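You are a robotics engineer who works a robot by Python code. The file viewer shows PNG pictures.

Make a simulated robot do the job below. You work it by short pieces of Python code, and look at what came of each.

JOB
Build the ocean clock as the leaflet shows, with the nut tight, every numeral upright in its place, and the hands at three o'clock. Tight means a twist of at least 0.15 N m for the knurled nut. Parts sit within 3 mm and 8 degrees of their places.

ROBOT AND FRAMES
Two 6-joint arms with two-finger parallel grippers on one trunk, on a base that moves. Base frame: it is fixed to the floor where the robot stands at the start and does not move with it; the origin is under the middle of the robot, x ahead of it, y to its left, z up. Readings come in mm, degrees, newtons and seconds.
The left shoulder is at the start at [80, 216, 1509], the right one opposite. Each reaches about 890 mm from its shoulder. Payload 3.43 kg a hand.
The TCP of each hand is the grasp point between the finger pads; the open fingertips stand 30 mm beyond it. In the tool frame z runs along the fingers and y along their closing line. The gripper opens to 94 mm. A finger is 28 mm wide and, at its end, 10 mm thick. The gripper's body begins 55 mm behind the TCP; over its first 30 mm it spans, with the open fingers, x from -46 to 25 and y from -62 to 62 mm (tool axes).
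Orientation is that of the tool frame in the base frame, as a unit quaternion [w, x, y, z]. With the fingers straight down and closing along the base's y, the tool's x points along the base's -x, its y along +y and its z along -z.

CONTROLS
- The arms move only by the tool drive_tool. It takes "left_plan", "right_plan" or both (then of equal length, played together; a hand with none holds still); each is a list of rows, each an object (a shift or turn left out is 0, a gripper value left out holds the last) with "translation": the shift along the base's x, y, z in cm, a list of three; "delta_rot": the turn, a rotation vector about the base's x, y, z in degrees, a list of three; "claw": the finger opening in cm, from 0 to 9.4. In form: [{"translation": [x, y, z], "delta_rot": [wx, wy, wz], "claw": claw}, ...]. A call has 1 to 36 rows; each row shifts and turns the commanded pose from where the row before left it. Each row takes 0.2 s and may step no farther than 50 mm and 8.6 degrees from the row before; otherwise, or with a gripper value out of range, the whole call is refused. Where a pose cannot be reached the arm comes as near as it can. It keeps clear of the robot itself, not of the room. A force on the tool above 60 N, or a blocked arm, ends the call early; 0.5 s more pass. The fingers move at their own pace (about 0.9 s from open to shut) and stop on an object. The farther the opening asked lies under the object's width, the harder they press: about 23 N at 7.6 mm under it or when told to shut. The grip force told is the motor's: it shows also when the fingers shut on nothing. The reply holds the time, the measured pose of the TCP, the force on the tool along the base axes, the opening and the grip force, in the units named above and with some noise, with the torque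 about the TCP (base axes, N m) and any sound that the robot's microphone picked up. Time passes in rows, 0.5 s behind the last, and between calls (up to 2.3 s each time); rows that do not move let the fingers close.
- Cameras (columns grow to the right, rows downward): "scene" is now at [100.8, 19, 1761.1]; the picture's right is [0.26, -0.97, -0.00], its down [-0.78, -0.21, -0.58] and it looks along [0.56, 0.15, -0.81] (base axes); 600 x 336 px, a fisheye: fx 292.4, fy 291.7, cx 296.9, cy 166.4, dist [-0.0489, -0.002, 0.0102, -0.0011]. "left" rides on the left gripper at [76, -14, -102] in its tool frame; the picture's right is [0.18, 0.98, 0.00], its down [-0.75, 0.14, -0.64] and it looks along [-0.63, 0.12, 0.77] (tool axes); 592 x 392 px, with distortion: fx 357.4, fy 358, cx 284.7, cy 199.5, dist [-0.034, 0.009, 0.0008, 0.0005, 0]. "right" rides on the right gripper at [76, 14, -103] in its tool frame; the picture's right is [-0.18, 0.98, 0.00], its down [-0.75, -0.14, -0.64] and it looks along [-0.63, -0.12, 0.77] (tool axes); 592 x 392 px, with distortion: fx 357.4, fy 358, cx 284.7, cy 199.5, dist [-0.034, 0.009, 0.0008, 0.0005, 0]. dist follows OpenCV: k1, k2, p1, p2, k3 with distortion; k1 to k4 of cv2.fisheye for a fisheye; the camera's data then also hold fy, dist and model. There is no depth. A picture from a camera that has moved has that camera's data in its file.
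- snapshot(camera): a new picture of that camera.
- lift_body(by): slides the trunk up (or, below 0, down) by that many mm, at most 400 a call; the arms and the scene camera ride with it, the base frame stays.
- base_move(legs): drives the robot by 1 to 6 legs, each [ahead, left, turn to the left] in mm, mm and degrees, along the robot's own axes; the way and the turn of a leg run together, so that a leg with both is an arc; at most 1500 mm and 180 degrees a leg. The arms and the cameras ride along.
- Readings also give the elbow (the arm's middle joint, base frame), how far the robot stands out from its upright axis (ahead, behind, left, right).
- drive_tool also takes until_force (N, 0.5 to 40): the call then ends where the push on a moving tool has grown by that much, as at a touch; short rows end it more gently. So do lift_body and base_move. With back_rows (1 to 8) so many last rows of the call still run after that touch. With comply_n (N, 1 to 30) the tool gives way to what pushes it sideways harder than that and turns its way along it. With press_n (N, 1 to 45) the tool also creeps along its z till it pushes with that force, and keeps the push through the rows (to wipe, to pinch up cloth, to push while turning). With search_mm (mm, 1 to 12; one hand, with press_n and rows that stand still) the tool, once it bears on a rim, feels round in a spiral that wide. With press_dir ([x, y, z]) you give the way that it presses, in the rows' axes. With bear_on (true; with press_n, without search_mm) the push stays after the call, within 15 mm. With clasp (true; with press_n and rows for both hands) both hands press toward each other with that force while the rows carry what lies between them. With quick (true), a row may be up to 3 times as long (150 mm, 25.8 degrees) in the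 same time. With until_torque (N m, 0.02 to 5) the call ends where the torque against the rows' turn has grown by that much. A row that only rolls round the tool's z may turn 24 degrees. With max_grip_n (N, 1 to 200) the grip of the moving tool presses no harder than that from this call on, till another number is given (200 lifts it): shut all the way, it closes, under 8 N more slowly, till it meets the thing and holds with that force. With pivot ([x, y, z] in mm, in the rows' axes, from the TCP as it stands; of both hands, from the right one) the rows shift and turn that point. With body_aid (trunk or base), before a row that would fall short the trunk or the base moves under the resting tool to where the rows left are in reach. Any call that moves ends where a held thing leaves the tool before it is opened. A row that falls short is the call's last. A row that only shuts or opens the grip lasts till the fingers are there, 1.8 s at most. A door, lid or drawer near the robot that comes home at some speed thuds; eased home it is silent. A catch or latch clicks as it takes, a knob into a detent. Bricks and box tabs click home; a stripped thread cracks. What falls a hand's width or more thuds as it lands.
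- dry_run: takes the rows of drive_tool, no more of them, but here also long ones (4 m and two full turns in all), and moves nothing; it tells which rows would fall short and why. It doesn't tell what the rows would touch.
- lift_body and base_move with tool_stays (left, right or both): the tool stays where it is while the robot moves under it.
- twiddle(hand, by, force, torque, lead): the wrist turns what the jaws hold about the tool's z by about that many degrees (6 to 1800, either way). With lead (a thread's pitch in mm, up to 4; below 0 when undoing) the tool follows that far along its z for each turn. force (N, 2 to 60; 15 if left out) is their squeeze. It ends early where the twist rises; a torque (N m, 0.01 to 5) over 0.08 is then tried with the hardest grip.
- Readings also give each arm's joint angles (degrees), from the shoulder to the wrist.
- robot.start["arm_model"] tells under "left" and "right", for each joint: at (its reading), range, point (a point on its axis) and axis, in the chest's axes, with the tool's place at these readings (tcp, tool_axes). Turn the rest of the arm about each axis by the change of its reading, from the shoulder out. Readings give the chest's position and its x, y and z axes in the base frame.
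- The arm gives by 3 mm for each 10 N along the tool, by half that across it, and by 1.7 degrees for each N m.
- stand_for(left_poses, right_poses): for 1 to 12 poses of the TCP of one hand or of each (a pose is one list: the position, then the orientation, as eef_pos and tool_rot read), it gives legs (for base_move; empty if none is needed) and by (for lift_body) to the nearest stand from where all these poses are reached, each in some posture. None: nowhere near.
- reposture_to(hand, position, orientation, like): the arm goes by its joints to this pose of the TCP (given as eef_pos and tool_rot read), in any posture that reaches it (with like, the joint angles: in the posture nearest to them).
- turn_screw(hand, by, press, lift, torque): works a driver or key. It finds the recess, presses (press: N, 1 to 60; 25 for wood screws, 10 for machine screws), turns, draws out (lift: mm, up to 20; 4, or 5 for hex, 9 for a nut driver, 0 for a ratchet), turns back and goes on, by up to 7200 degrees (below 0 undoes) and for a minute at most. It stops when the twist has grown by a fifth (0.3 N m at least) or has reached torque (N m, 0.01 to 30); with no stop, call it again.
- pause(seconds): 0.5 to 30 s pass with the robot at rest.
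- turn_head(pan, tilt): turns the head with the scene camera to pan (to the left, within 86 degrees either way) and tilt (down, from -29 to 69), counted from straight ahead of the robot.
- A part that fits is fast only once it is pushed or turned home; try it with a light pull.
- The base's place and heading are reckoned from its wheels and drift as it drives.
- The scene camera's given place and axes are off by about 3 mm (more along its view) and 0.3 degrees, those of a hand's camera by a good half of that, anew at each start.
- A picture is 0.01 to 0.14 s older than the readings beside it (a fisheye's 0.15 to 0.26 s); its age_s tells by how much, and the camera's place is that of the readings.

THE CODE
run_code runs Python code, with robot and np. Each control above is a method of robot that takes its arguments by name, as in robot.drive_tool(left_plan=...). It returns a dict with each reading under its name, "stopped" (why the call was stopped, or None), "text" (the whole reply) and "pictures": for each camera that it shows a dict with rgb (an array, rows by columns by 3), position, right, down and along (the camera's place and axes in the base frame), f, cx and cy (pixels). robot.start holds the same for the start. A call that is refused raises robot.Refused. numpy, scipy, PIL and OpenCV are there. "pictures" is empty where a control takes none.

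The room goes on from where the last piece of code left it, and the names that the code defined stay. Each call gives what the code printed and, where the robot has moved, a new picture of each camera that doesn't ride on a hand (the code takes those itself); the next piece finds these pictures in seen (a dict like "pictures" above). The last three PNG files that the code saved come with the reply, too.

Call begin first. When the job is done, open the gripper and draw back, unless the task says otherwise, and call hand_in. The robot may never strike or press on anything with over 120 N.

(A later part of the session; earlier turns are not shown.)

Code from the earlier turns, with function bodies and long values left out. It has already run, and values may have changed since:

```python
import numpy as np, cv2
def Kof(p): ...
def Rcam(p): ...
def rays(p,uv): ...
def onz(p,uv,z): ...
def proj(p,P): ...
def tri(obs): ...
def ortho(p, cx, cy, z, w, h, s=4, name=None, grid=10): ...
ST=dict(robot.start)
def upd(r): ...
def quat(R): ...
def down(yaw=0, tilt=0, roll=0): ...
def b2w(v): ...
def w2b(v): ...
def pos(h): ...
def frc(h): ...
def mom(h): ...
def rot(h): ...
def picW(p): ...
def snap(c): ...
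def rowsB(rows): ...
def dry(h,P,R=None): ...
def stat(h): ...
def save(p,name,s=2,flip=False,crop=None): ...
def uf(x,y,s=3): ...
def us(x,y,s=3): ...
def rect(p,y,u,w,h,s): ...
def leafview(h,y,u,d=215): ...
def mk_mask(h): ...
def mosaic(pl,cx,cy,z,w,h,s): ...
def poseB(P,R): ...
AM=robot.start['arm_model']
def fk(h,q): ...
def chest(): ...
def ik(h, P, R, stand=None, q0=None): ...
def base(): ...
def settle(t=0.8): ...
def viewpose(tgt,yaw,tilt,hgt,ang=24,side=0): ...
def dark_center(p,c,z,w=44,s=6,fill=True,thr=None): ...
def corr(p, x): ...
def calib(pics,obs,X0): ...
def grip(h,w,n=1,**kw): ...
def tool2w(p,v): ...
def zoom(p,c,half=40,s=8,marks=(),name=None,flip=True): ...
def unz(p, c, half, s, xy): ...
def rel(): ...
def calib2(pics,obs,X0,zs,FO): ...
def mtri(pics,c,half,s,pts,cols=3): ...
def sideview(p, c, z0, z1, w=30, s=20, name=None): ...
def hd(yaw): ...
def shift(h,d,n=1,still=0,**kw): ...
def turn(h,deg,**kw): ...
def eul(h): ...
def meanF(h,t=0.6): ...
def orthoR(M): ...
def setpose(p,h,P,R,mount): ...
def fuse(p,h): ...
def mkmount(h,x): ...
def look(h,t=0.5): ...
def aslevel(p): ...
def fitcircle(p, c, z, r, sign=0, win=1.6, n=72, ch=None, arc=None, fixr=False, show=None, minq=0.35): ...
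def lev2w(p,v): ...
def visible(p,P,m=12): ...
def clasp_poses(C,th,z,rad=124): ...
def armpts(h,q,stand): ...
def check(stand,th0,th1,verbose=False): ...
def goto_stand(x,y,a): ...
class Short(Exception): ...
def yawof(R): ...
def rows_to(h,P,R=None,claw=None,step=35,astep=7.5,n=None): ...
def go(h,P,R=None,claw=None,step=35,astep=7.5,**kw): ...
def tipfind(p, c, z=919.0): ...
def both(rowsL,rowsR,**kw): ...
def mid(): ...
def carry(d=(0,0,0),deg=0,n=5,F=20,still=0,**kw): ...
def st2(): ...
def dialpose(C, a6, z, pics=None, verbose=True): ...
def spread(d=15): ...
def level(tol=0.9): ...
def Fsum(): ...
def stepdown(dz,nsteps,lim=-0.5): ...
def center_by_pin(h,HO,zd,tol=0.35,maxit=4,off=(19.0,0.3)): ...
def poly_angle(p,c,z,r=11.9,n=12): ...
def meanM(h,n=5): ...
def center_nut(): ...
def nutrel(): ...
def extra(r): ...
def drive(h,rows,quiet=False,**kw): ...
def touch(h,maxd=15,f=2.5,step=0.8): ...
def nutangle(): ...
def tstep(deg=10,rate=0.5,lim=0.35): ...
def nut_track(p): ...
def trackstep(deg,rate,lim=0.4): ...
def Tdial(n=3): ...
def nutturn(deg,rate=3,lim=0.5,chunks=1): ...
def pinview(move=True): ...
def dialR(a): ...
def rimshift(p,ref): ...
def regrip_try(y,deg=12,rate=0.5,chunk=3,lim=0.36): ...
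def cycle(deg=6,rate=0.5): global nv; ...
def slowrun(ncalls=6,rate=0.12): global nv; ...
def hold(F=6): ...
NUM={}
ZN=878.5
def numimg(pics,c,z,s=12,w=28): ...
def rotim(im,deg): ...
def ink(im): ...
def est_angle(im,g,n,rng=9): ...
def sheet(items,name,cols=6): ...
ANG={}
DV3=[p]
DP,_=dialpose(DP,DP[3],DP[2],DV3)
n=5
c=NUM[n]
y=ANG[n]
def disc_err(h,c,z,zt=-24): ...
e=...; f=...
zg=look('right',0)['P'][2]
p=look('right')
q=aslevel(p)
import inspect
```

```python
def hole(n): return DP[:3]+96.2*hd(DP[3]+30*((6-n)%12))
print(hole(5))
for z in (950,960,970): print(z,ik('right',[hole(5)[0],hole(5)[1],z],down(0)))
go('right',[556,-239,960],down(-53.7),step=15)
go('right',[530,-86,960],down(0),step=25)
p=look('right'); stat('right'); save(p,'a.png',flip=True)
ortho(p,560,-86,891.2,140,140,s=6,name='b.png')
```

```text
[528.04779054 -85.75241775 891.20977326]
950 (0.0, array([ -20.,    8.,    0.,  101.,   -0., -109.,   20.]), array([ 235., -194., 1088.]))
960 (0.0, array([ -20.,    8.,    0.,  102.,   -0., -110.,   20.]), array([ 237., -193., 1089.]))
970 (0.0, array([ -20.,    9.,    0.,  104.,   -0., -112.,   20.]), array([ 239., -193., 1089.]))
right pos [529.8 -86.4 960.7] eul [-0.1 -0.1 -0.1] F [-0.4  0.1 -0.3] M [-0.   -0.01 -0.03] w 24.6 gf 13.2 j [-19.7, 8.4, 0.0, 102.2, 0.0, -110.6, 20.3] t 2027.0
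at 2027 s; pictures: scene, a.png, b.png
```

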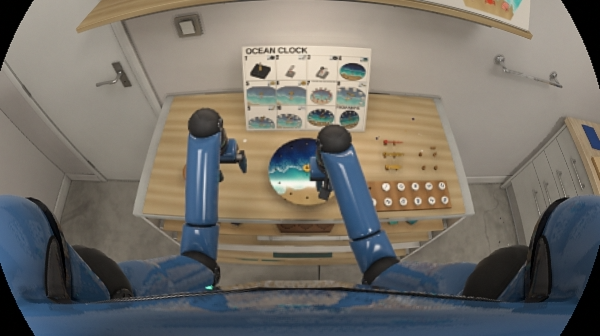

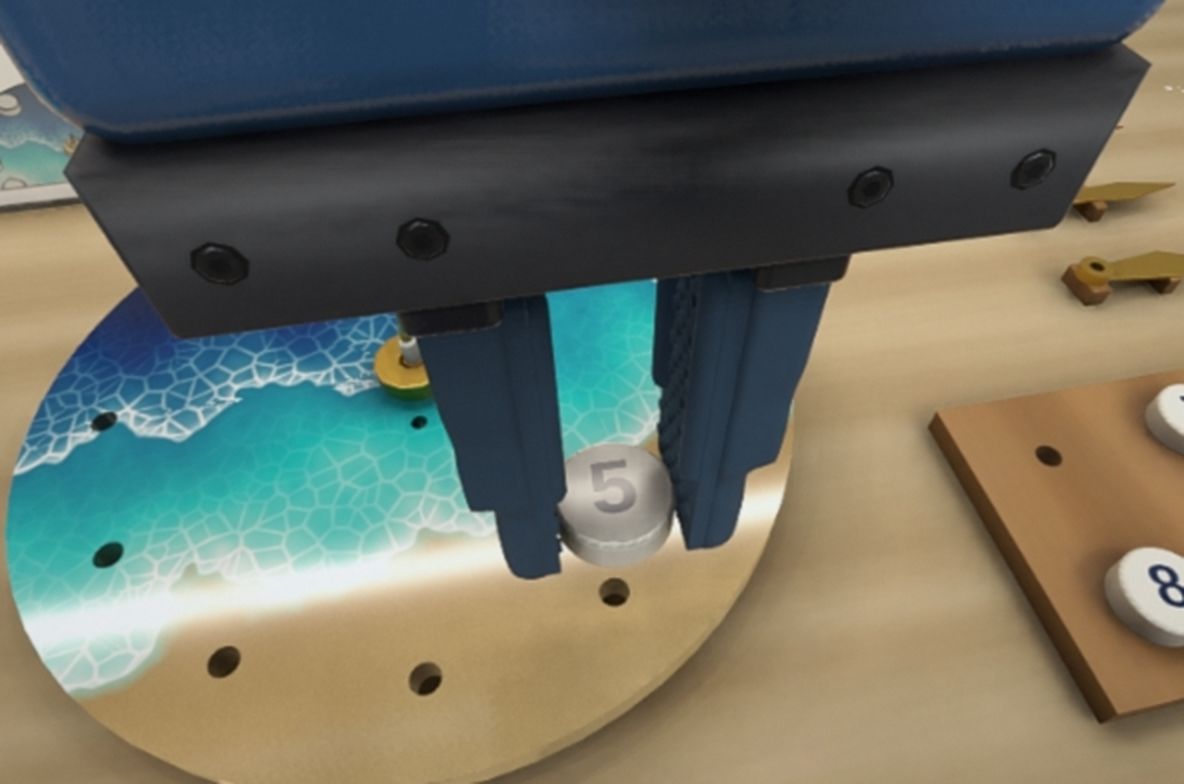

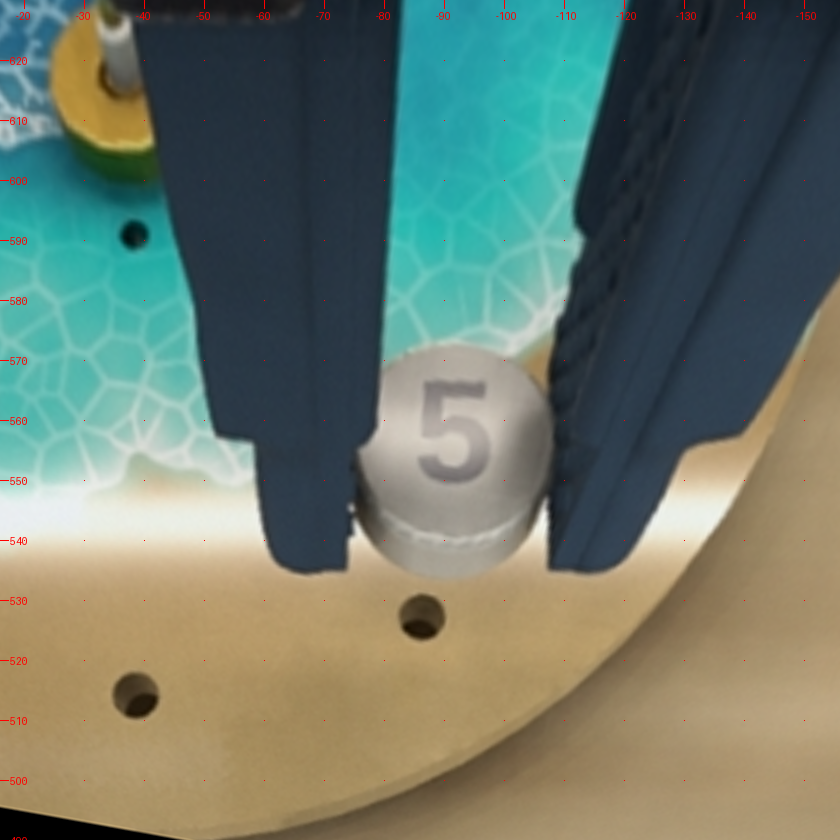

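```python
for P,y,t in [([560,70,955],-90,48),([600,70,955],-100,48),([540,60,955],-80,48),([520,60,955],-70,50),([611,60,955],-90,45)]:
    print(P,y,t,ik('left',P,down(y,t)))
print(AM['left']['range'])
f=fitcircle(p,hole(5),891.2,3.8,sign=1,win=2.6); print(f)
print(dialpose(DP[:2],DP[3],DP[2],[p])[0])
zoom(p,lev2w(p,[0,0,-28]),45,10,name='a.png')
```

```text
[560, 70, 955] -90 48 (0.0, array([  2.,   9.,   0.,  89.,  48., -96., -86.]), array([ 241.,  210., 1089.]))
[600, 70, 955] -100 48 (0.0, array([   1.,   20.,    0.,   73.,   48., -101.,  -96.]), array([ 308.,  211., 1113.]))
[540, 60, 955] -80 48 (0.0, array([  0.,   1.,   0.,  98.,  47., -89., -77.]), array([ 194.,  207., 1080.]))
[520, 60, 955] -70 50 (0.0, array([ -0.,  -6.,   0., 105.,  47., -81., -71.]), array([ 147.,  207., 1078.]))
[611, 60, 955] -90 45 (0.0, array([ -1.,  17.,   0.,  79.,  45., -94., -86.]), array([ 291.,  206., 1106.]))
[[-107.0, 107.0], [-66.0, 124.0], [0.0, 0.0], [2.0, 147.0], [-164.0, 164.0], [-115.0, 115.0], [-172.0, 172.0]]
(array([527.22499754, -86.28560526, 891.2       ]), np.float64(3.808124677602327), 0.04127625668495427, 72)
dial [ 610.8   -38.02  890.05 -179.63] [('r', 0), ('r', 1), ('r', 2), ('r', 3), ('r', 9), ('r', 10), ('r', 11)] [-0.7  0.2 -0.5  0.2  1.7 -1.  -1.   0.2  0.5  0.3  0.3  0.1 -0.2  0.
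 -0.1]
[ 610.801584    -38.01944845  890.04775764 -179.63118632]
at 2027 s; pictures: a.png
```

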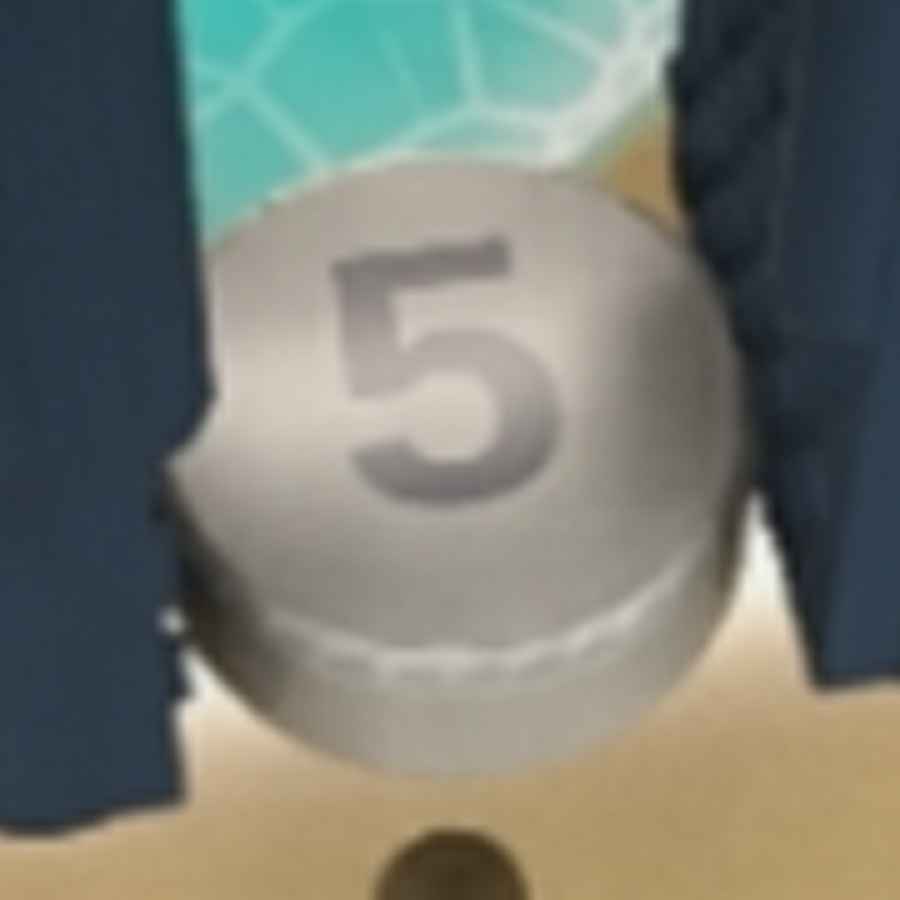

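```python
go('left',[545,130,985],down(-60,30),claw=0,step=25)
go('left',[535,50,955],down(-85,48),step=20)
pl=look('left'); stat('left'); save(pl,'a.png',flip=True)
p=look('right',0)
c=lev2w(p,[0,0,-25.4]); print(c)
sideview(pl,c,885,950,w=70,s=12,name='b.png')
```

```text
left pos [536.7  51.7 956.1] eul [-84.6 -48.1  -0.2] F [-0.  -0.6  0. ] M [0.   0.01 0.  ] w 0.0 gf 17.8 j [-1.0, 2.3, 0.0, 96.4, 47.7, -91.5, -79.6] t 2031.2
[529.22579939 -86.42177157 935.15181219]
at 2031 s; pictures: scene, a.png, b.png
```

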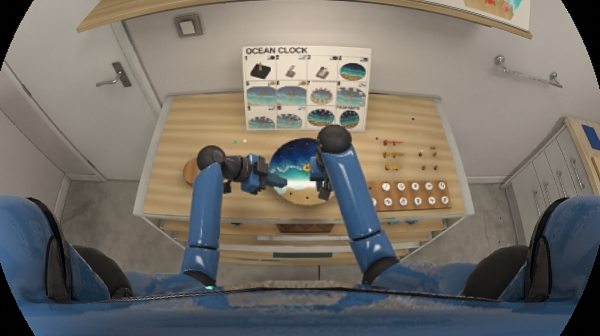

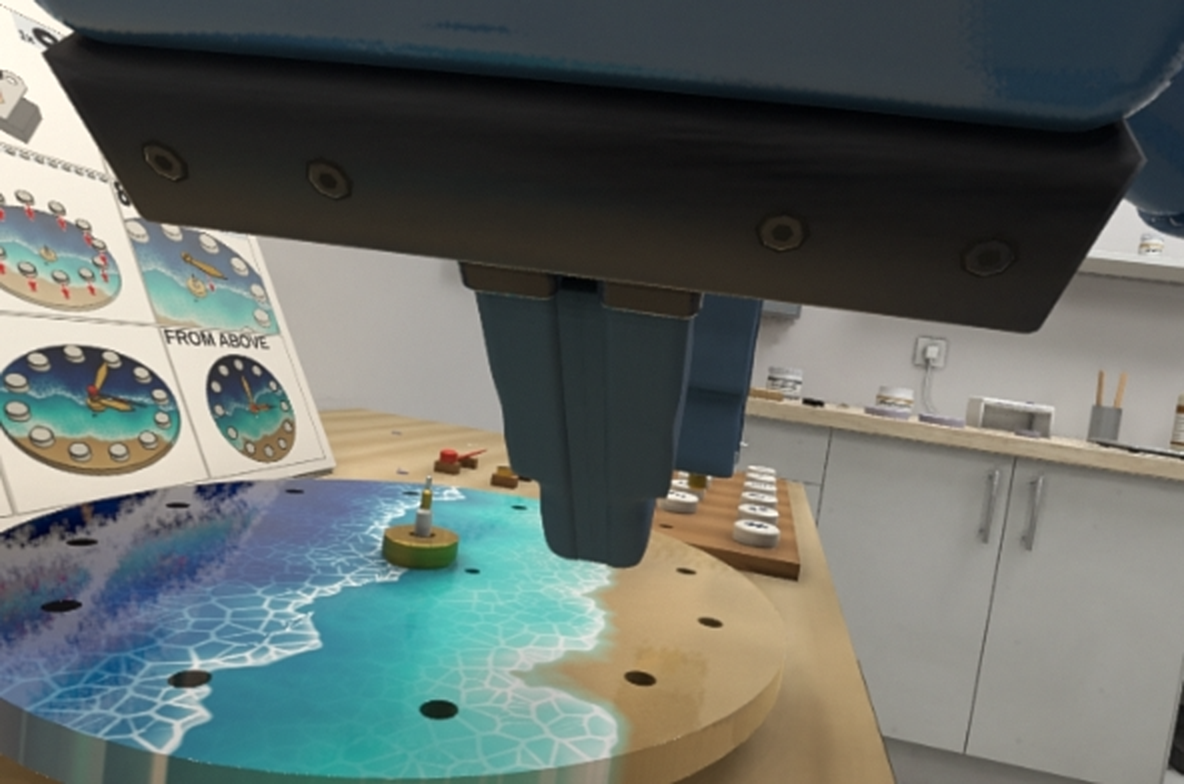

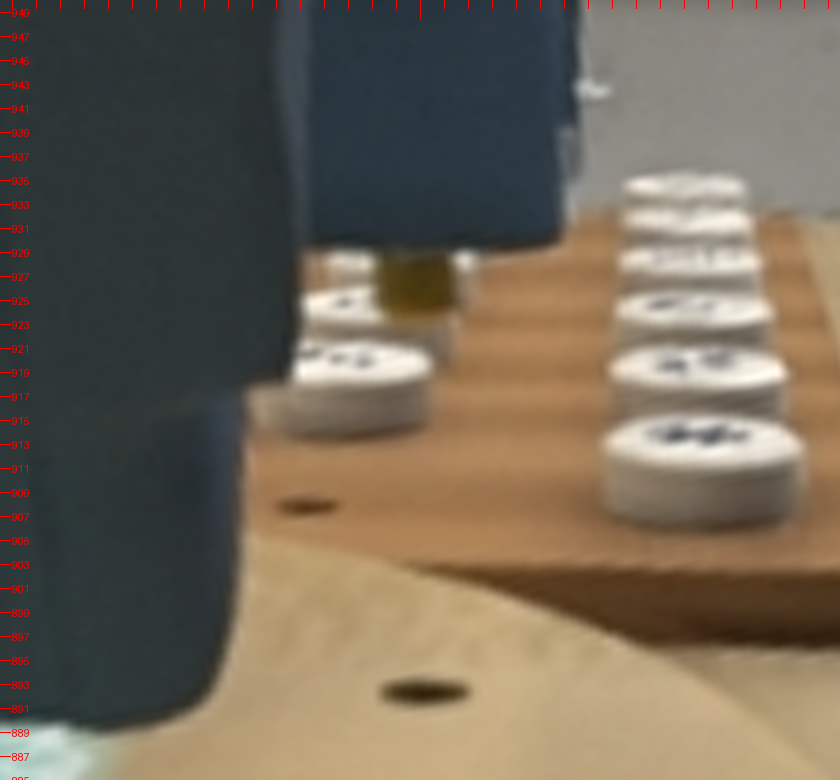

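```python
go('right',[528.4,-86.2,931.5],down(0),step=10,until_force=3)
pl=look('left'); p=look('right',0); stat('right')
c=lev2w(p,[0,0,-37.5]); print(c)
sideview(pl,c,880,915,w=50,s=18,name='b.png')
save(p,'a.png',flip=True)
for n in range(1,13):
    if visible(p,hole(n),9):
        f=fitcircle(p,hole(n),891.2,3.8,sign=1,win=2.6); print(n,(f[0]-hole(n)).round(2),f[1:])
```

```text
right pos [528.3 -85.7 932. ] eul [0.4 0.  0. ] F [ 0.1 -0.5  1. ] M [0.   0.01 0.02] w 24.6 gf 13.6 j [-19.8, 7.2, 0.0, 98.3, 0.0, -105.6, 20.0] t 2033.4
[527.41909019 -86.29530998 894.0419342 ]
4 [-0.22 -1.98 -0.01] (np.float64(3.95968311192901), 0.1841379031102841, 39)
5 [ 1.71  0.86 -0.01] (np.float64(5.246199844339235), 0.1805258546046078, 35)
7 [-0.77 -1.26 -0.01] (np.float64(3.7759316029659553), 0.04404262806895587, 72)
8 [-1.18 -1.69 -0.01] (np.float64(3.7668550651911885), 0.041996191568289154, 72)
at 2033 s; pictures: scene, b.png, a.png
```

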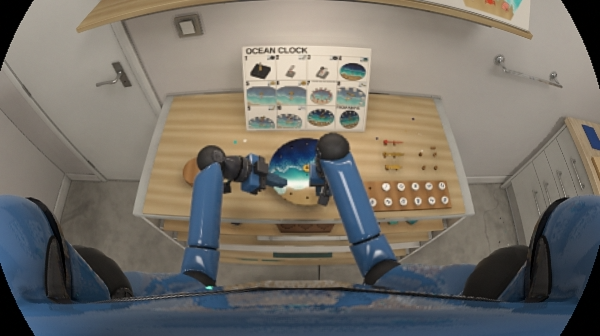

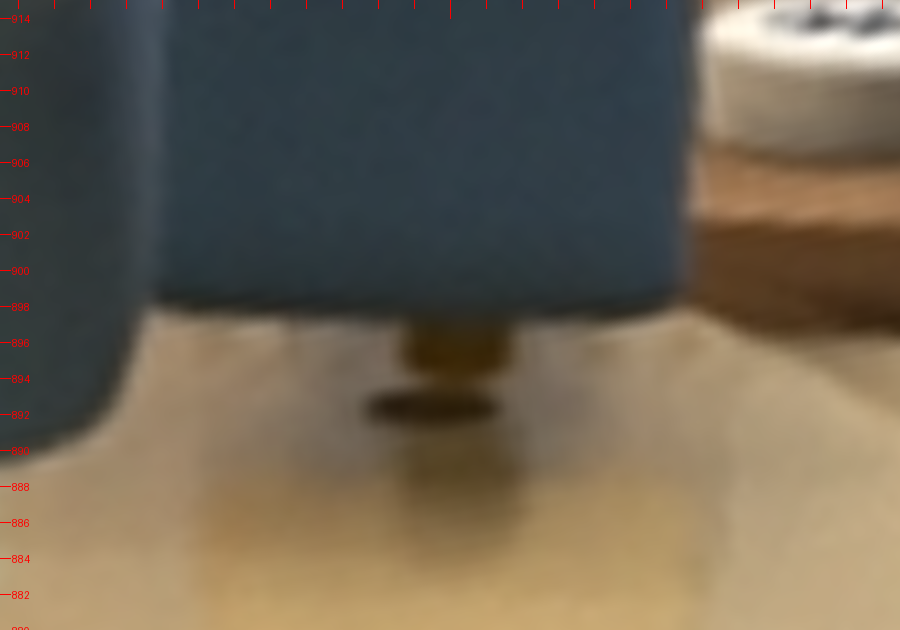

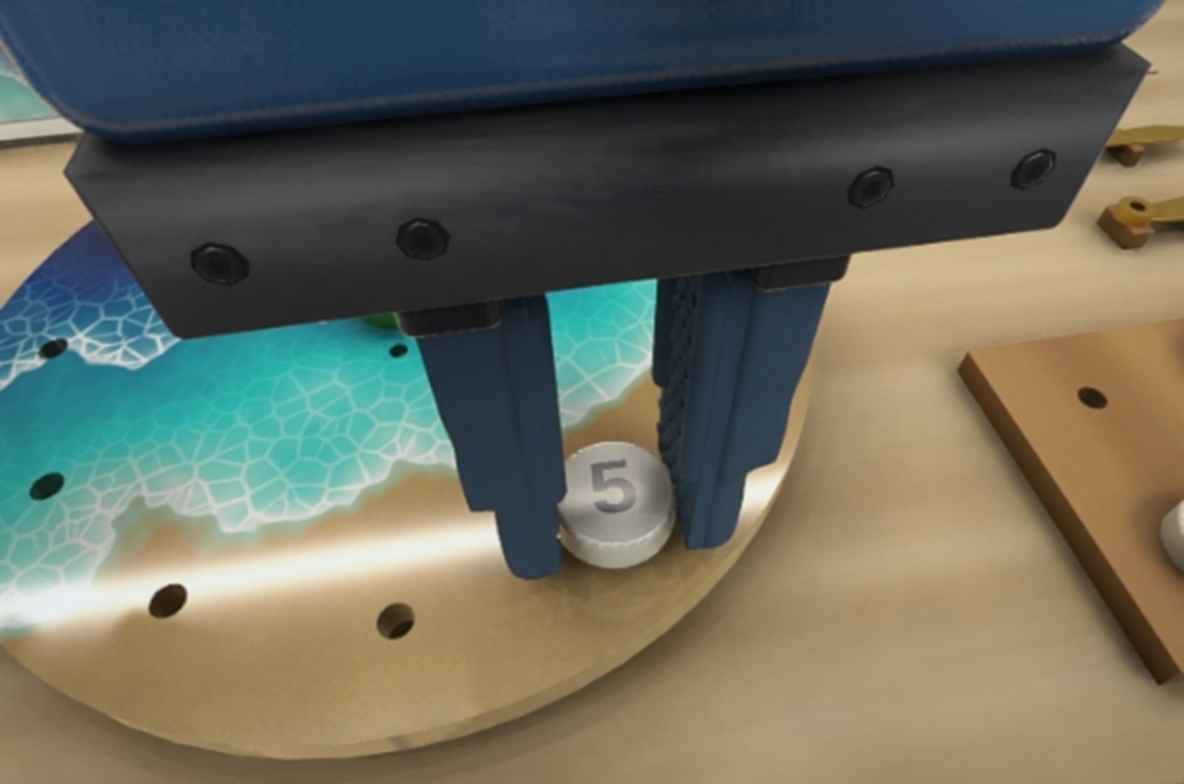

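```python
for n in (6,7,8,9):
    f=fitcircle(p,hole(n),891.2,3.8,sign=1,win=2.6); print(n,(f[0]-hole(n)).round(2),f[1:])
print('disc',[ (z,np.round(fitcircle(aslevel(p),[0,0],z,12.5,sign=-1,win=2.5,arc=(-60,60),ch=[0,0,1],fixr=True)[0],2)) for z in(-23.5,-25.4)])
print('peg',c, 'hole nominal',hole(5))
shift('right',[1.3,0,0])
pl=look('left'); p=look('right',0); stat('right')
sideview(pl,c,880,915,w=50,s=18,name='b.png')
for n in (6,7,8,9):
    f=fitcircle(p,hole(n),891.2,3.8,sign=1,win=2.6); print(n,(f[0]-hole(n)).round(2),f[1:])
print('peg',lev2w(p,[0,0,-37.5]))
```

```text
6 [-0.53 -0.78 -0.01] (np.float64(3.8141217605503916), 0.002831656289877138, 72)
7 [-0.77 -1.26 -0.01] (np.float64(3.7759316029659553), 0.04404262806895587, 72)
8 [-1.18 -1.69 -0.01] (np.float64(3.7668550651911885), 0.041996191568289154, 72)
9 [-1.76 -1.83 -0.01] (np.float64(3.718847729408856), 0.05799339274522852, 72)
disc [(-23.5, array([ -0.44,   0.13, -23.5 ])), (-25.4, array([  0.91,  -0.1 , -25.4 ]))]
peg [527.41909019 -86.29530998 894.0419342 ] hole nominal [528.04779054 -85.75241775 891.20977326]
right pos [529.5 -85.4 930.8] eul [0.4 0.  0. ] F [-0.3  0.1  0.1] M [-0.03  0.    0.03] w 24.6 gf 13.3 j [-19.8, 7.4, 0.0, 98.1, 0.0, -105.5, 19.9] t 2034.4
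6 [-0.4  -0.35 -0.01] (np.float64(3.8068620496927266), 0.04059697273703633, 72)
7 [-0.66 -0.89 -0.01] (np.float64(3.7919953967558513), 0.04299806707391429, 72)
8 [-1.18 -1.39 -0.01] (np.float64(3.7680507082466166), 0.04150780516399788, 72)
9 [-1.83 -1.61 -0.01] (np.float64(3.7002899613510336), 0.053024362892120314, 72)
peg [528.72904522 -85.82895631 893.5742532 ]
at 2034 s; pictures: scene, b.png
```

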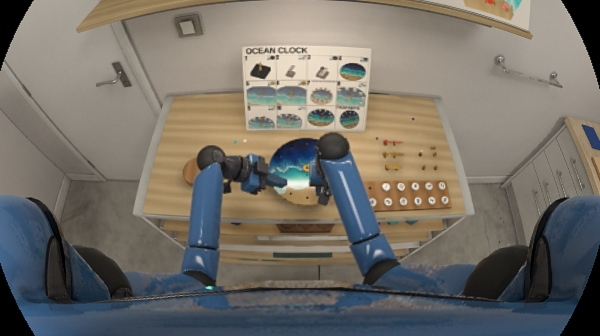

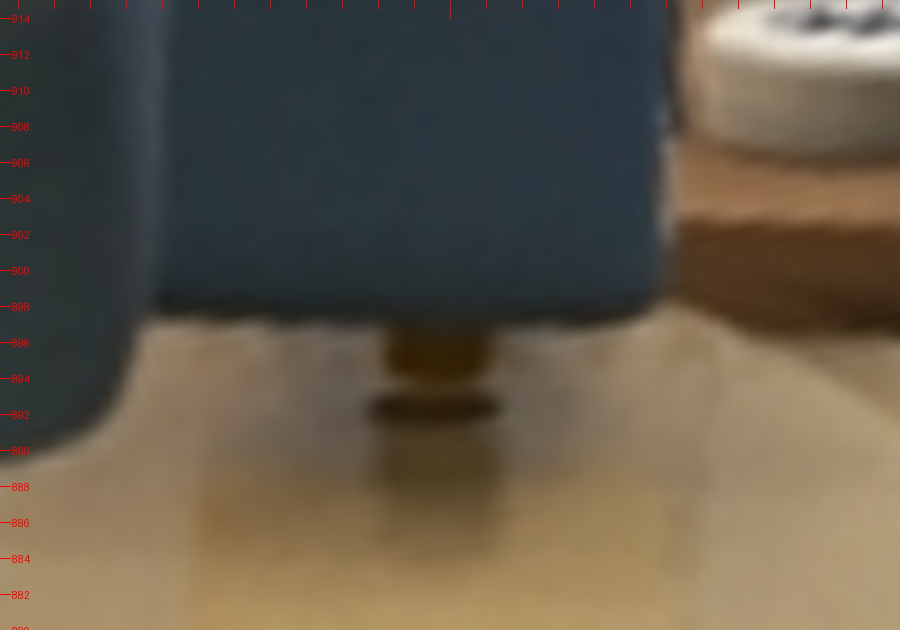

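```python
t=touch('right',10,3,0.6); print(t); stat('right')
print(meanF('right'))
pl=look('left'); p=look('right',0)
sideview(pl,c,880,915,w=50,s=18,name='b.png'); save(p,'a.png',flip=True)
```

```text
! heard: snap
True
right pos [528.9 -85.8 922.8] eul [ 0.4  0.  -0.1] F [-1.9 -2.6 -0.2] M [-0.09  0.05 -0.01] w 24.6 gf 13.7 j [-19.9, 7.4, 0.0, 96.6, -0.1, -104.1, 20.0] t 2038.4
[-2.19711322 -1.70079202 -0.2       ]
at 2040 s; pictures: scene, b.png, a.png
```

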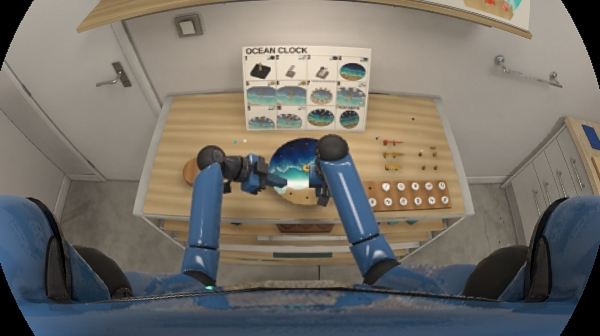

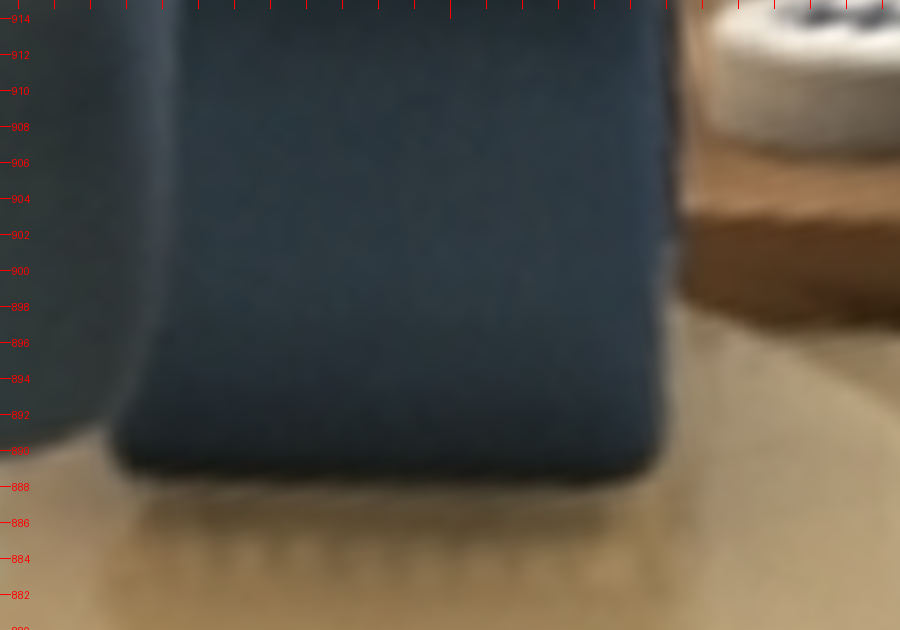

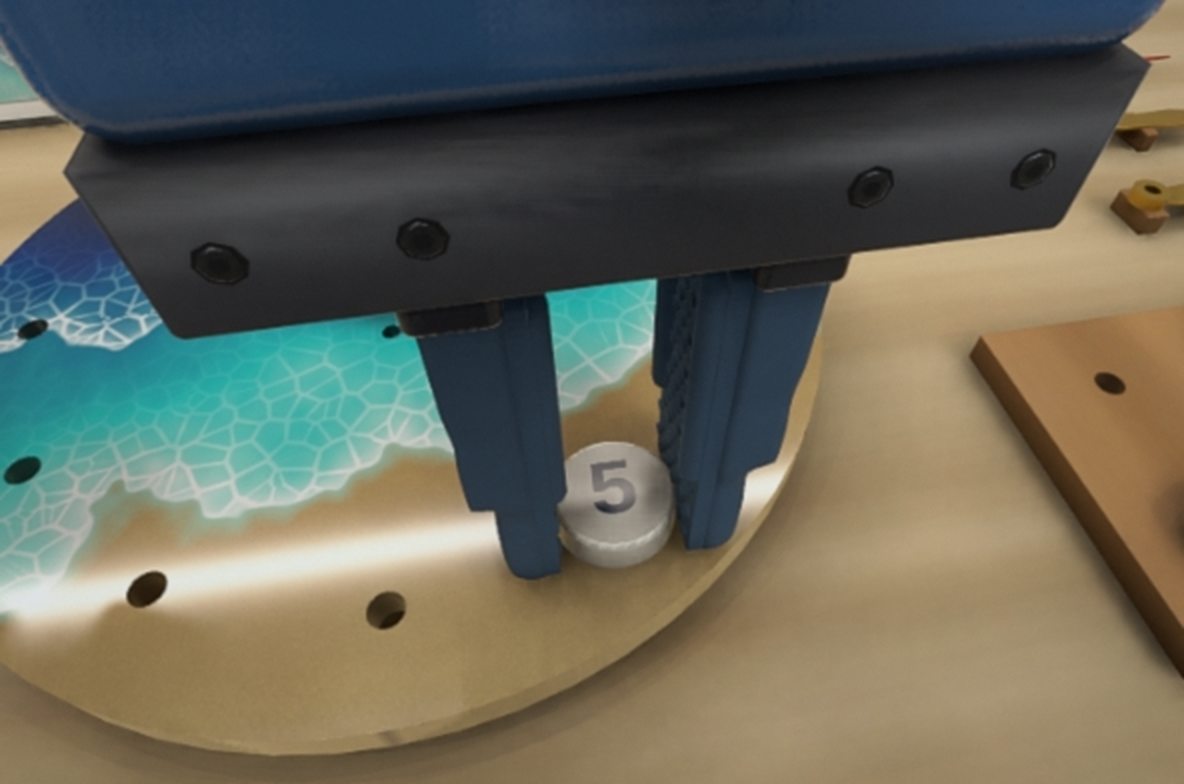

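```python
for i in range(4):
    shift('right',[0,0,-0.6]); F=meanF('right'); print(pos('right').round(1),F.round(1))
    if F[2]>4: break
for i in range(6):
    shift('right',[0,0,0.7]); F=meanF('right'); print(pos('right').round(1),F.round(1))
    if F[2]<-2: break
```

```text
[529.  -85.7 922.8] [-2.3 -1.6  1.9]
[528.9 -85.7 922.8] [-1.1 -0.8  2.7]
[528.9 -85.8 922.8] [-2.5 -0.1  4.5]
[528.9 -85.7 922.8] [-1.3 -1.1  2.7]
[529.  -85.7 922.8] [-2.9 -0.2  3. ]
[529.8 -85.7 923.2] [-1.8  1.7  1.4]
[529.9 -85.7 923.3] [-2.4  0.7 -2.2]
at 2046 s; pictures: scene
```

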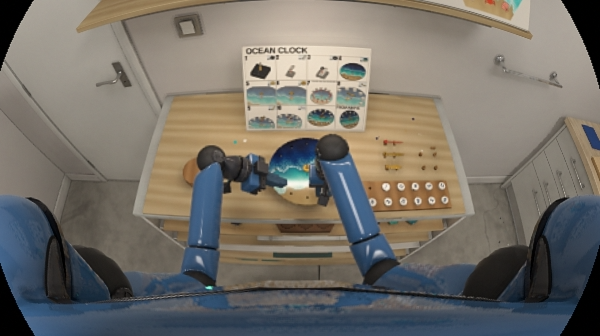

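```python
shift('right',[0,0,-0.9]); grip('right',38); stat('right')
go('right',[529,-86,950],down(0),step=10)
p=look('right'); pl=look('left',0); stat('right')
save(p,'a.png',flip=True)
sideview(pl,hole(5),880,915,w=50,s=18,name='b.png')
ortho(p,hole(5)[0],hole(5)[1],898,50,50,s=14,name='c.png')
print(dialpose(DP[:2],DP[3],DP[2],[p])[0])
```

```text
right pos [530.3 -85.7 923. ] eul [ 0.4  0.  -0.1] F [0.3 0.2 0.1] M [-0.04 -0.01 -0.01] w 37.7 gf 0.0 j [-19.7, 7.4, 0.0, 96.5, 0.0, -104.0, 19.8] t 2047.5
right pos [528.8 -86.2 949.8] eul [-0.1  0.1 -0.1] F [ 0.4  0.8 -0.2] M [ 0.01 -0.    0.  ] w 37.7 gf 0.0 j [-19.8, 7.9, 0.0, 100.9, 0.0, -108.8, 20.4] t 2049.2
dial [ 611.92  -37.17  889.74 -179.51] [('r', 0), ('r', 9), ('r', 10), ('r', 11)] [ 0.1 -0.   0.   0.1  0.  -0.  -0.1  0.  -0.1]
[ 611.9205739   -37.17114503  889.73787848 -179.50951796]
at 2049 s; pictures: scene, a.png, b.png, c.png
```

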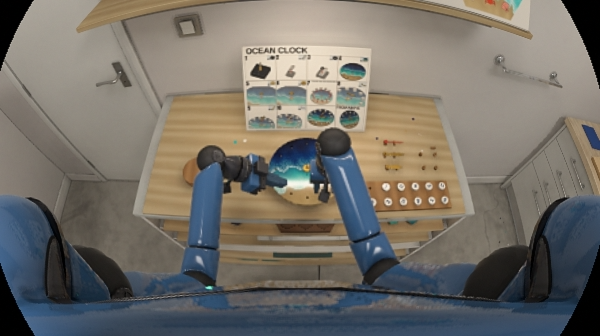

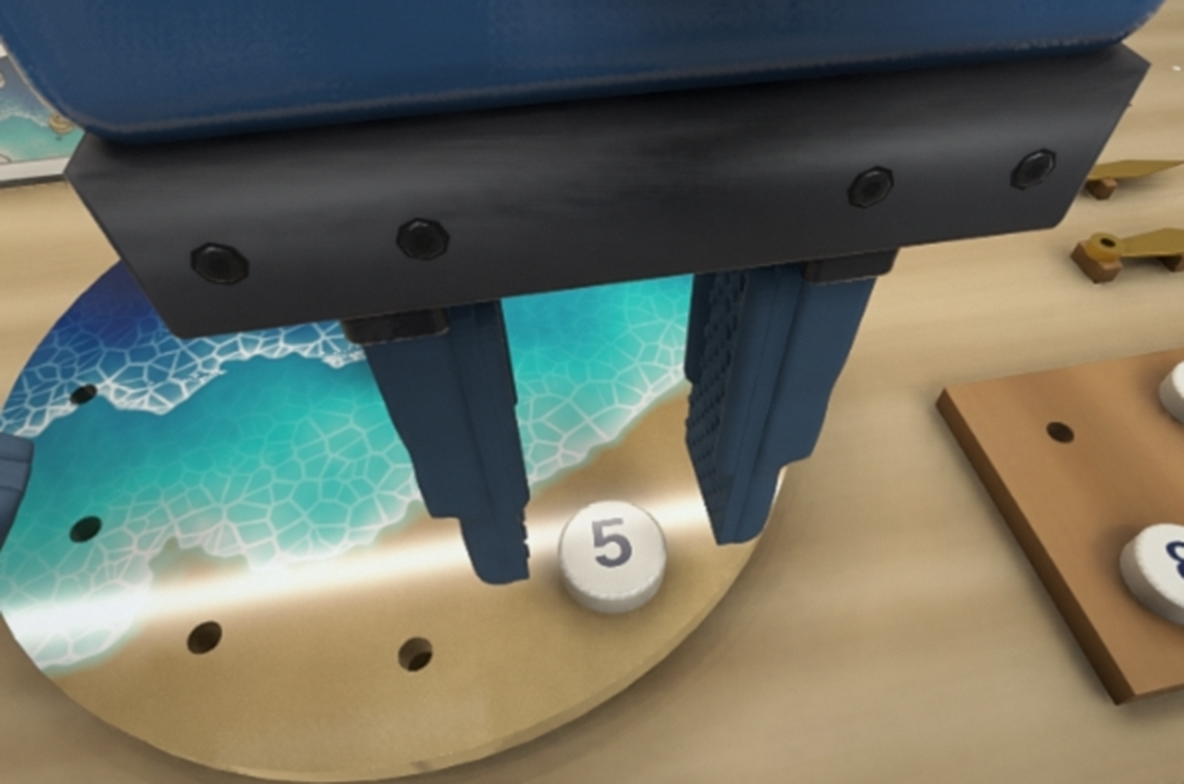

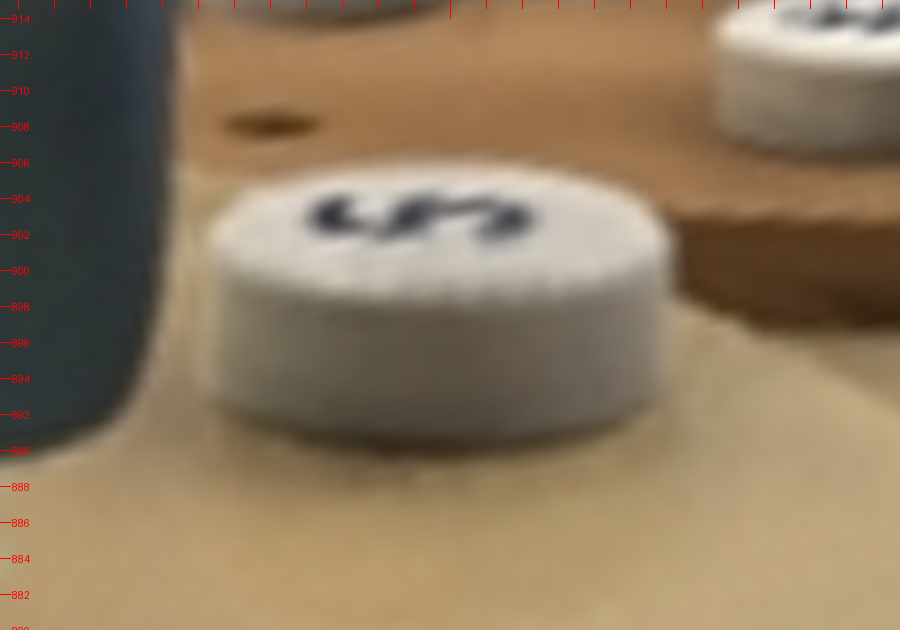

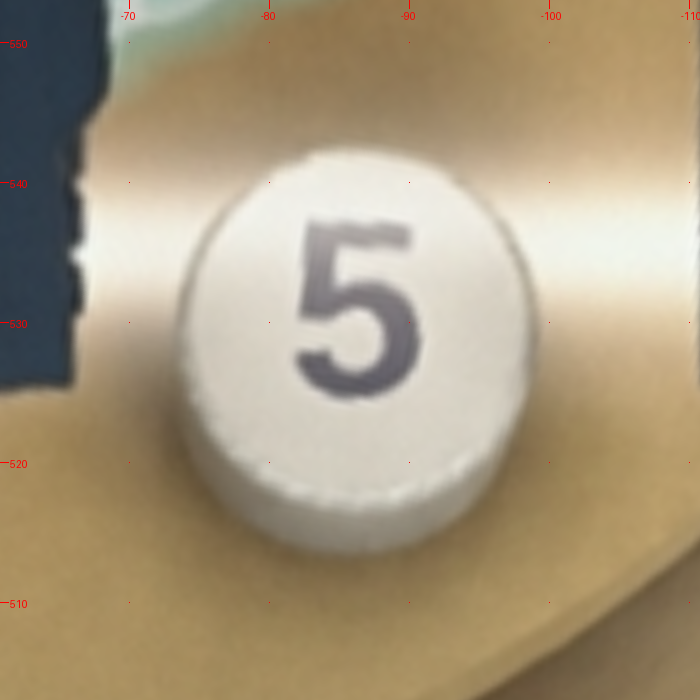

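```python
go('left',[545,130,985],down(-60,30),step=25)
go('left',[565,215,1000],down(0,5),step=25)
ps=[p]
for P in ([520,-86,945],[510,-75,940]):
    go('right',P,down(0)); ps.append(look('right'))
it=[]
for q in ps:
    f=fitcircle(q,[529.6,-86.3],899,12.7,sign=0,win=2,arc=(-100,100),ch=[0,0,1]); print(f)
    im=ortho(q,f[0][0],f[0][1],899,28,28,s=12).astype(np.float32).mean(2); im/=np.percentile(im,75)
    a=est_angle(im,0,5); print(a); it.append((im,0,'5 %.1f'%a))
sheet(it,'a.png',3)
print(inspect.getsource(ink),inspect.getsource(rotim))
```

```text
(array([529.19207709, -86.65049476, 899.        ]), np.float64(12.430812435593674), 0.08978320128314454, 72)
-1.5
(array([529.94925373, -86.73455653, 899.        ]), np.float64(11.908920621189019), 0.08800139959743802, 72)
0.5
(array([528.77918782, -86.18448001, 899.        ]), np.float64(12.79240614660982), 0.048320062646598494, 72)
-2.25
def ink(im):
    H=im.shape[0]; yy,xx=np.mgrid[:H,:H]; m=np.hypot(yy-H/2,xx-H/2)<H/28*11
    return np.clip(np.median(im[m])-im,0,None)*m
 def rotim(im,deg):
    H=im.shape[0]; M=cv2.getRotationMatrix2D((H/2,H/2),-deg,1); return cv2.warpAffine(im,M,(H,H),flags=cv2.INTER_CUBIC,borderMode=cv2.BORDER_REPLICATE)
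at 2055 s; pictures: scene, a.png
```

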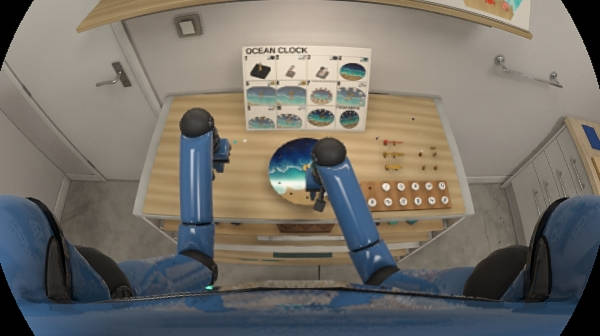

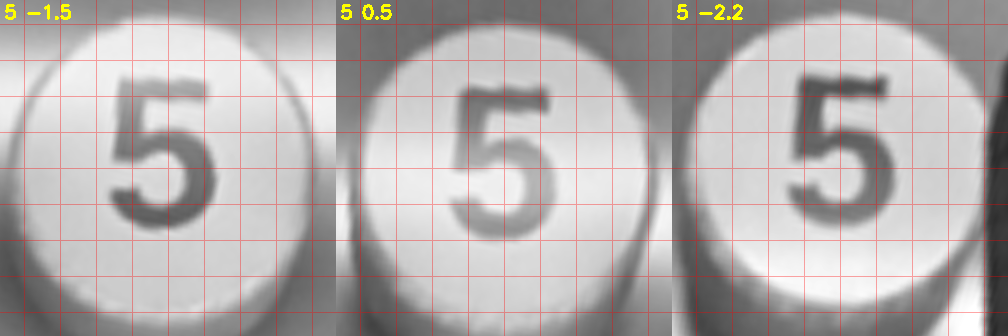

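```python
go('left',[565,265,1000],down(0,5),step=25)
H='right'
def pick(n):
    c=NUM[n]; R=down(ANG[n])
    P0=pos(H)
    if P0[2]<955: go(H,[P0[0],P0[1],958],None,step=15)
    go(H,[c[0],c[1],950],R,claw=37,step=35)
    go(H,[c[0],c[1],917],R,step=12)
    e,p,f=disc_err(H,c,ZN); print('err',e.round(2),round(f[2],2))
    assert np.abs(e).max()<3.5 and f[2]<0.2
    shift(H,[e[0],e[1],0])
    r=shift(H,[0,0,903.8-pos(H)[2]],n=4,until_force=3); assert not r['stopped']
    for i in range(4):
        e,p,f=disc_err(H,f[0],ZN); print('err',e.round(2),round(f[2],2),pos(H).round(1))
        assert np.abs(e).max()<3 and f[2]<0.2
        dz=903.8-pos(H)[2]
        if np.linalg.norm(e)<0.7 and abs(dz)<0.9: break
        shift(H,[e[0]*.8,e[1]*.8,dz*.7])
    zg=pos(H)[2]
    grip(H,0,max_grip_n=15); settle(0.5); stat(H)
    assert 22<ST[H+'_gripper_width']<27
    r=shift(H,[0,0,12],n=6,until_force=5); assert not r['stopped']
    go(H,pos(H)+[0,0,950-pos(H)[2]],None,step=15)
    return zg
def heldinfo(p,n):
    q=aslevel(p)
    f=fitcircle(q,[0.5,0],-25.4,12.5,sign=-1,win=2.5,arc=(-60,60),ch=[0,0,1],fixr=True)
    im=ortho(q,f[0][0],f[0][1],-25.4,28,28,s=12).astype(np.float32).mean(2); im/=np.percentile(im,75)
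    return f,im,est_angle(im,0,n)
def hover(n):
    h=hole(n)
    go(H,[575,-215,975],down(0),step=35)
    if h[1]>-100: go(H,[h[0]+1.5,h[1],975 if h[0]>540 else 968],down(0),step=35)
    go(H,[h[0]+1.5,h[1],960],down(0),step=25)
    p=look(H)
    fh=fitcircle(p,h,891.2,3.8,sign=1,win=2.6); f,im,a=heldinfo(p,n)
    print('hole',(fh[0]-h).round(2),np.round(fh[1:],2),'disc',f[0].round(2),round(f[2],2),'angle',a,'tcp',(p['P']-h).round(1))
    return p,fh,f,im,a
zg=pick(7)
p,fh,f,im,a=hover(7); save(p,'a.png',flip=True); sheet([(im,0,'7')],'b.png',1)
```

```text
err [-2.25  0.49] 0.09
err [0.26 0.24] 0.05 [ 556.8 -289.4  904.2]
right pos [ 556.8 -289.3  904.4] eul [-12.1  -0.1  -0.5] F [-0.3  0.2  0.8] M [-0.02  0.02  0.  ] w 24.4 gf 13.7 j [9.5, 8.2, 0.0, 92.1, -0.4, -100.2, 3.0] t 2065.0
hole [-0.3  -0.41 -0.01] [3.81e+00 5.00e-02 7.20e+01] disc [ -0.08  -0.31 -25.4 ] 0.17 angle 0.0 tcp [ 1.3 -1.7 67.7]
at 2072 s; pictures: scene, a.png, b.png
```

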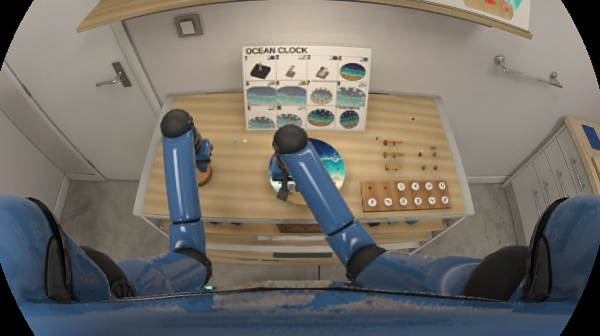

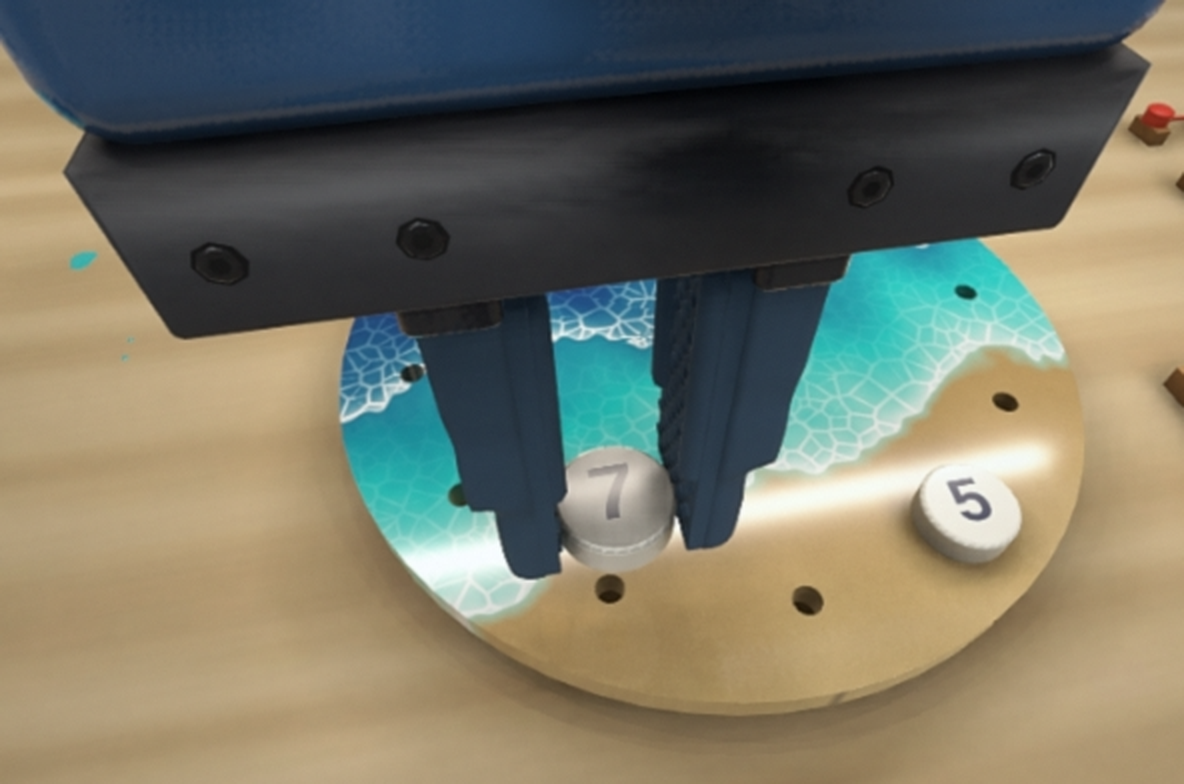

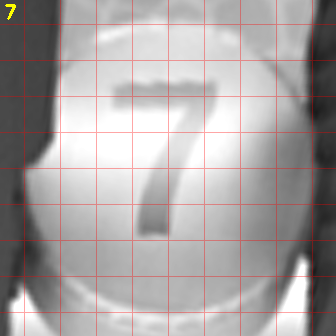

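```python
def lower(n,p,fh,f,zg,yaw=0):
    tgt=fh[0][:2]+[3.0-0.6*(zg-903.9),0.5]-f[0][:2]
    zs=922.8+(zg-903.9)
    go(H,np.r_[tgt,zs+8.5],down(yaw),step=10,until_force=3)
    for i in range(2):
        settle(0.5); e=tgt-pos(H)[:2]; print('  low err',e.round(2))
        if np.linalg.norm(e)<0.8: break
        shift(H,[e[0]*.7,e[1]*.7,0])
    global SND
    r=drive(H,[{'translation':[0,0,-0.06]} for i in range(19)],quiet=True,until_force=3.5)
    SND='snap' in r['text']
    print('stopped',r['stopped'] is not None,'above seat',round(pos(H)[2]-zs,1),frc(H).round(1))
    return tgt,zs
def seat(zs):
    for i in range(7):
        F=meanF(H)
        if F[2]>3.8: break
        shift(H,[0,0,-0.7])
    z0=pos(H)[2]; print('pressed',F.round(1),round(z0-zs,1))
    for i in range(7):
        shift(H,[0,0,0.7]); F=meanF(H)
        if F[2]<-1.8: break
    print('pulled',F.round(1),round(pos(H)[2]-z0,1))
    ok=F[2]<-1.8 and pos(H)[2]-z0<1.5
    shift(H,[0,0,-0.9]); return ok
def release(n):
    grip(H,35); P=pos(H)
    r=shift(H,[0,0,14],n=4,until_force=4); assert not r['stopped']
    go(H,[P[0]-12,P[1],945],down(0),step=15)
    return look(H)
tgt,zs=lower(7,p,fh,f,zg)
```

```text
low err [ 0.24 -1.37]
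  low err [-0.55  0.67]
  ! heard: snap
stopped True above seat 0.4 [0.2 0.7 0.8]
at 2079 s; pictures: scene
```

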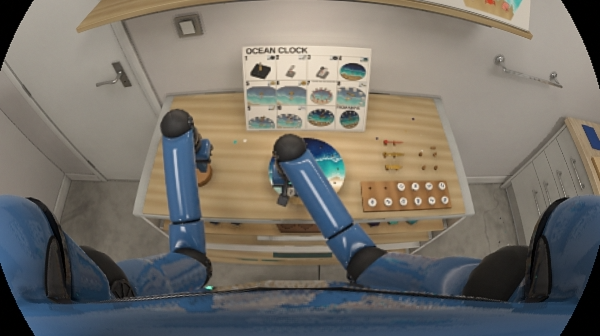

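```python
ok=seat(zs); print(ok)
assert ok
q=release(7); save(q,'a.png',flip=True)
zg=pick(12)
p,fh,f,im,a=hover(12); save(p,'b.png',flip=True); sheet([(im,0,'12')],'c.png',1)
```

```text
pressed [ 1.4 -0.8  4.9] 0.4
pulled [ 0.1  0.5 -2.3] 0.1
True
err [ 0.45 -0.55] 0.05
err [0.09 1.58] 0.05 [ 557.4 -344.3  903.8]
err [-0.02  0.57] 0.05 [ 556.5 -343.5  903.4]
right pos [ 556.5 -343.1  903.5] eul [-42.5  -0.2  -0.2] F [ 0.3 -0.9 -0.4] M [-0.01 -0.02  0.02] w 24.6 gf 12.9 j [16.7, 10.1, 0.0, 89.6, -0.4, -99.7, 26.4] t 2099.8
hole [-1.15  1.04 -0.01] [ 3.17  0.1  36.  ] disc [  1.42  -0.5  -25.4 ] 0.17 angle -1.0 tcp [ 3.6 -1.6 66.7]
at 2107 s; pictures: scene, a.png, b.png, c.png
```

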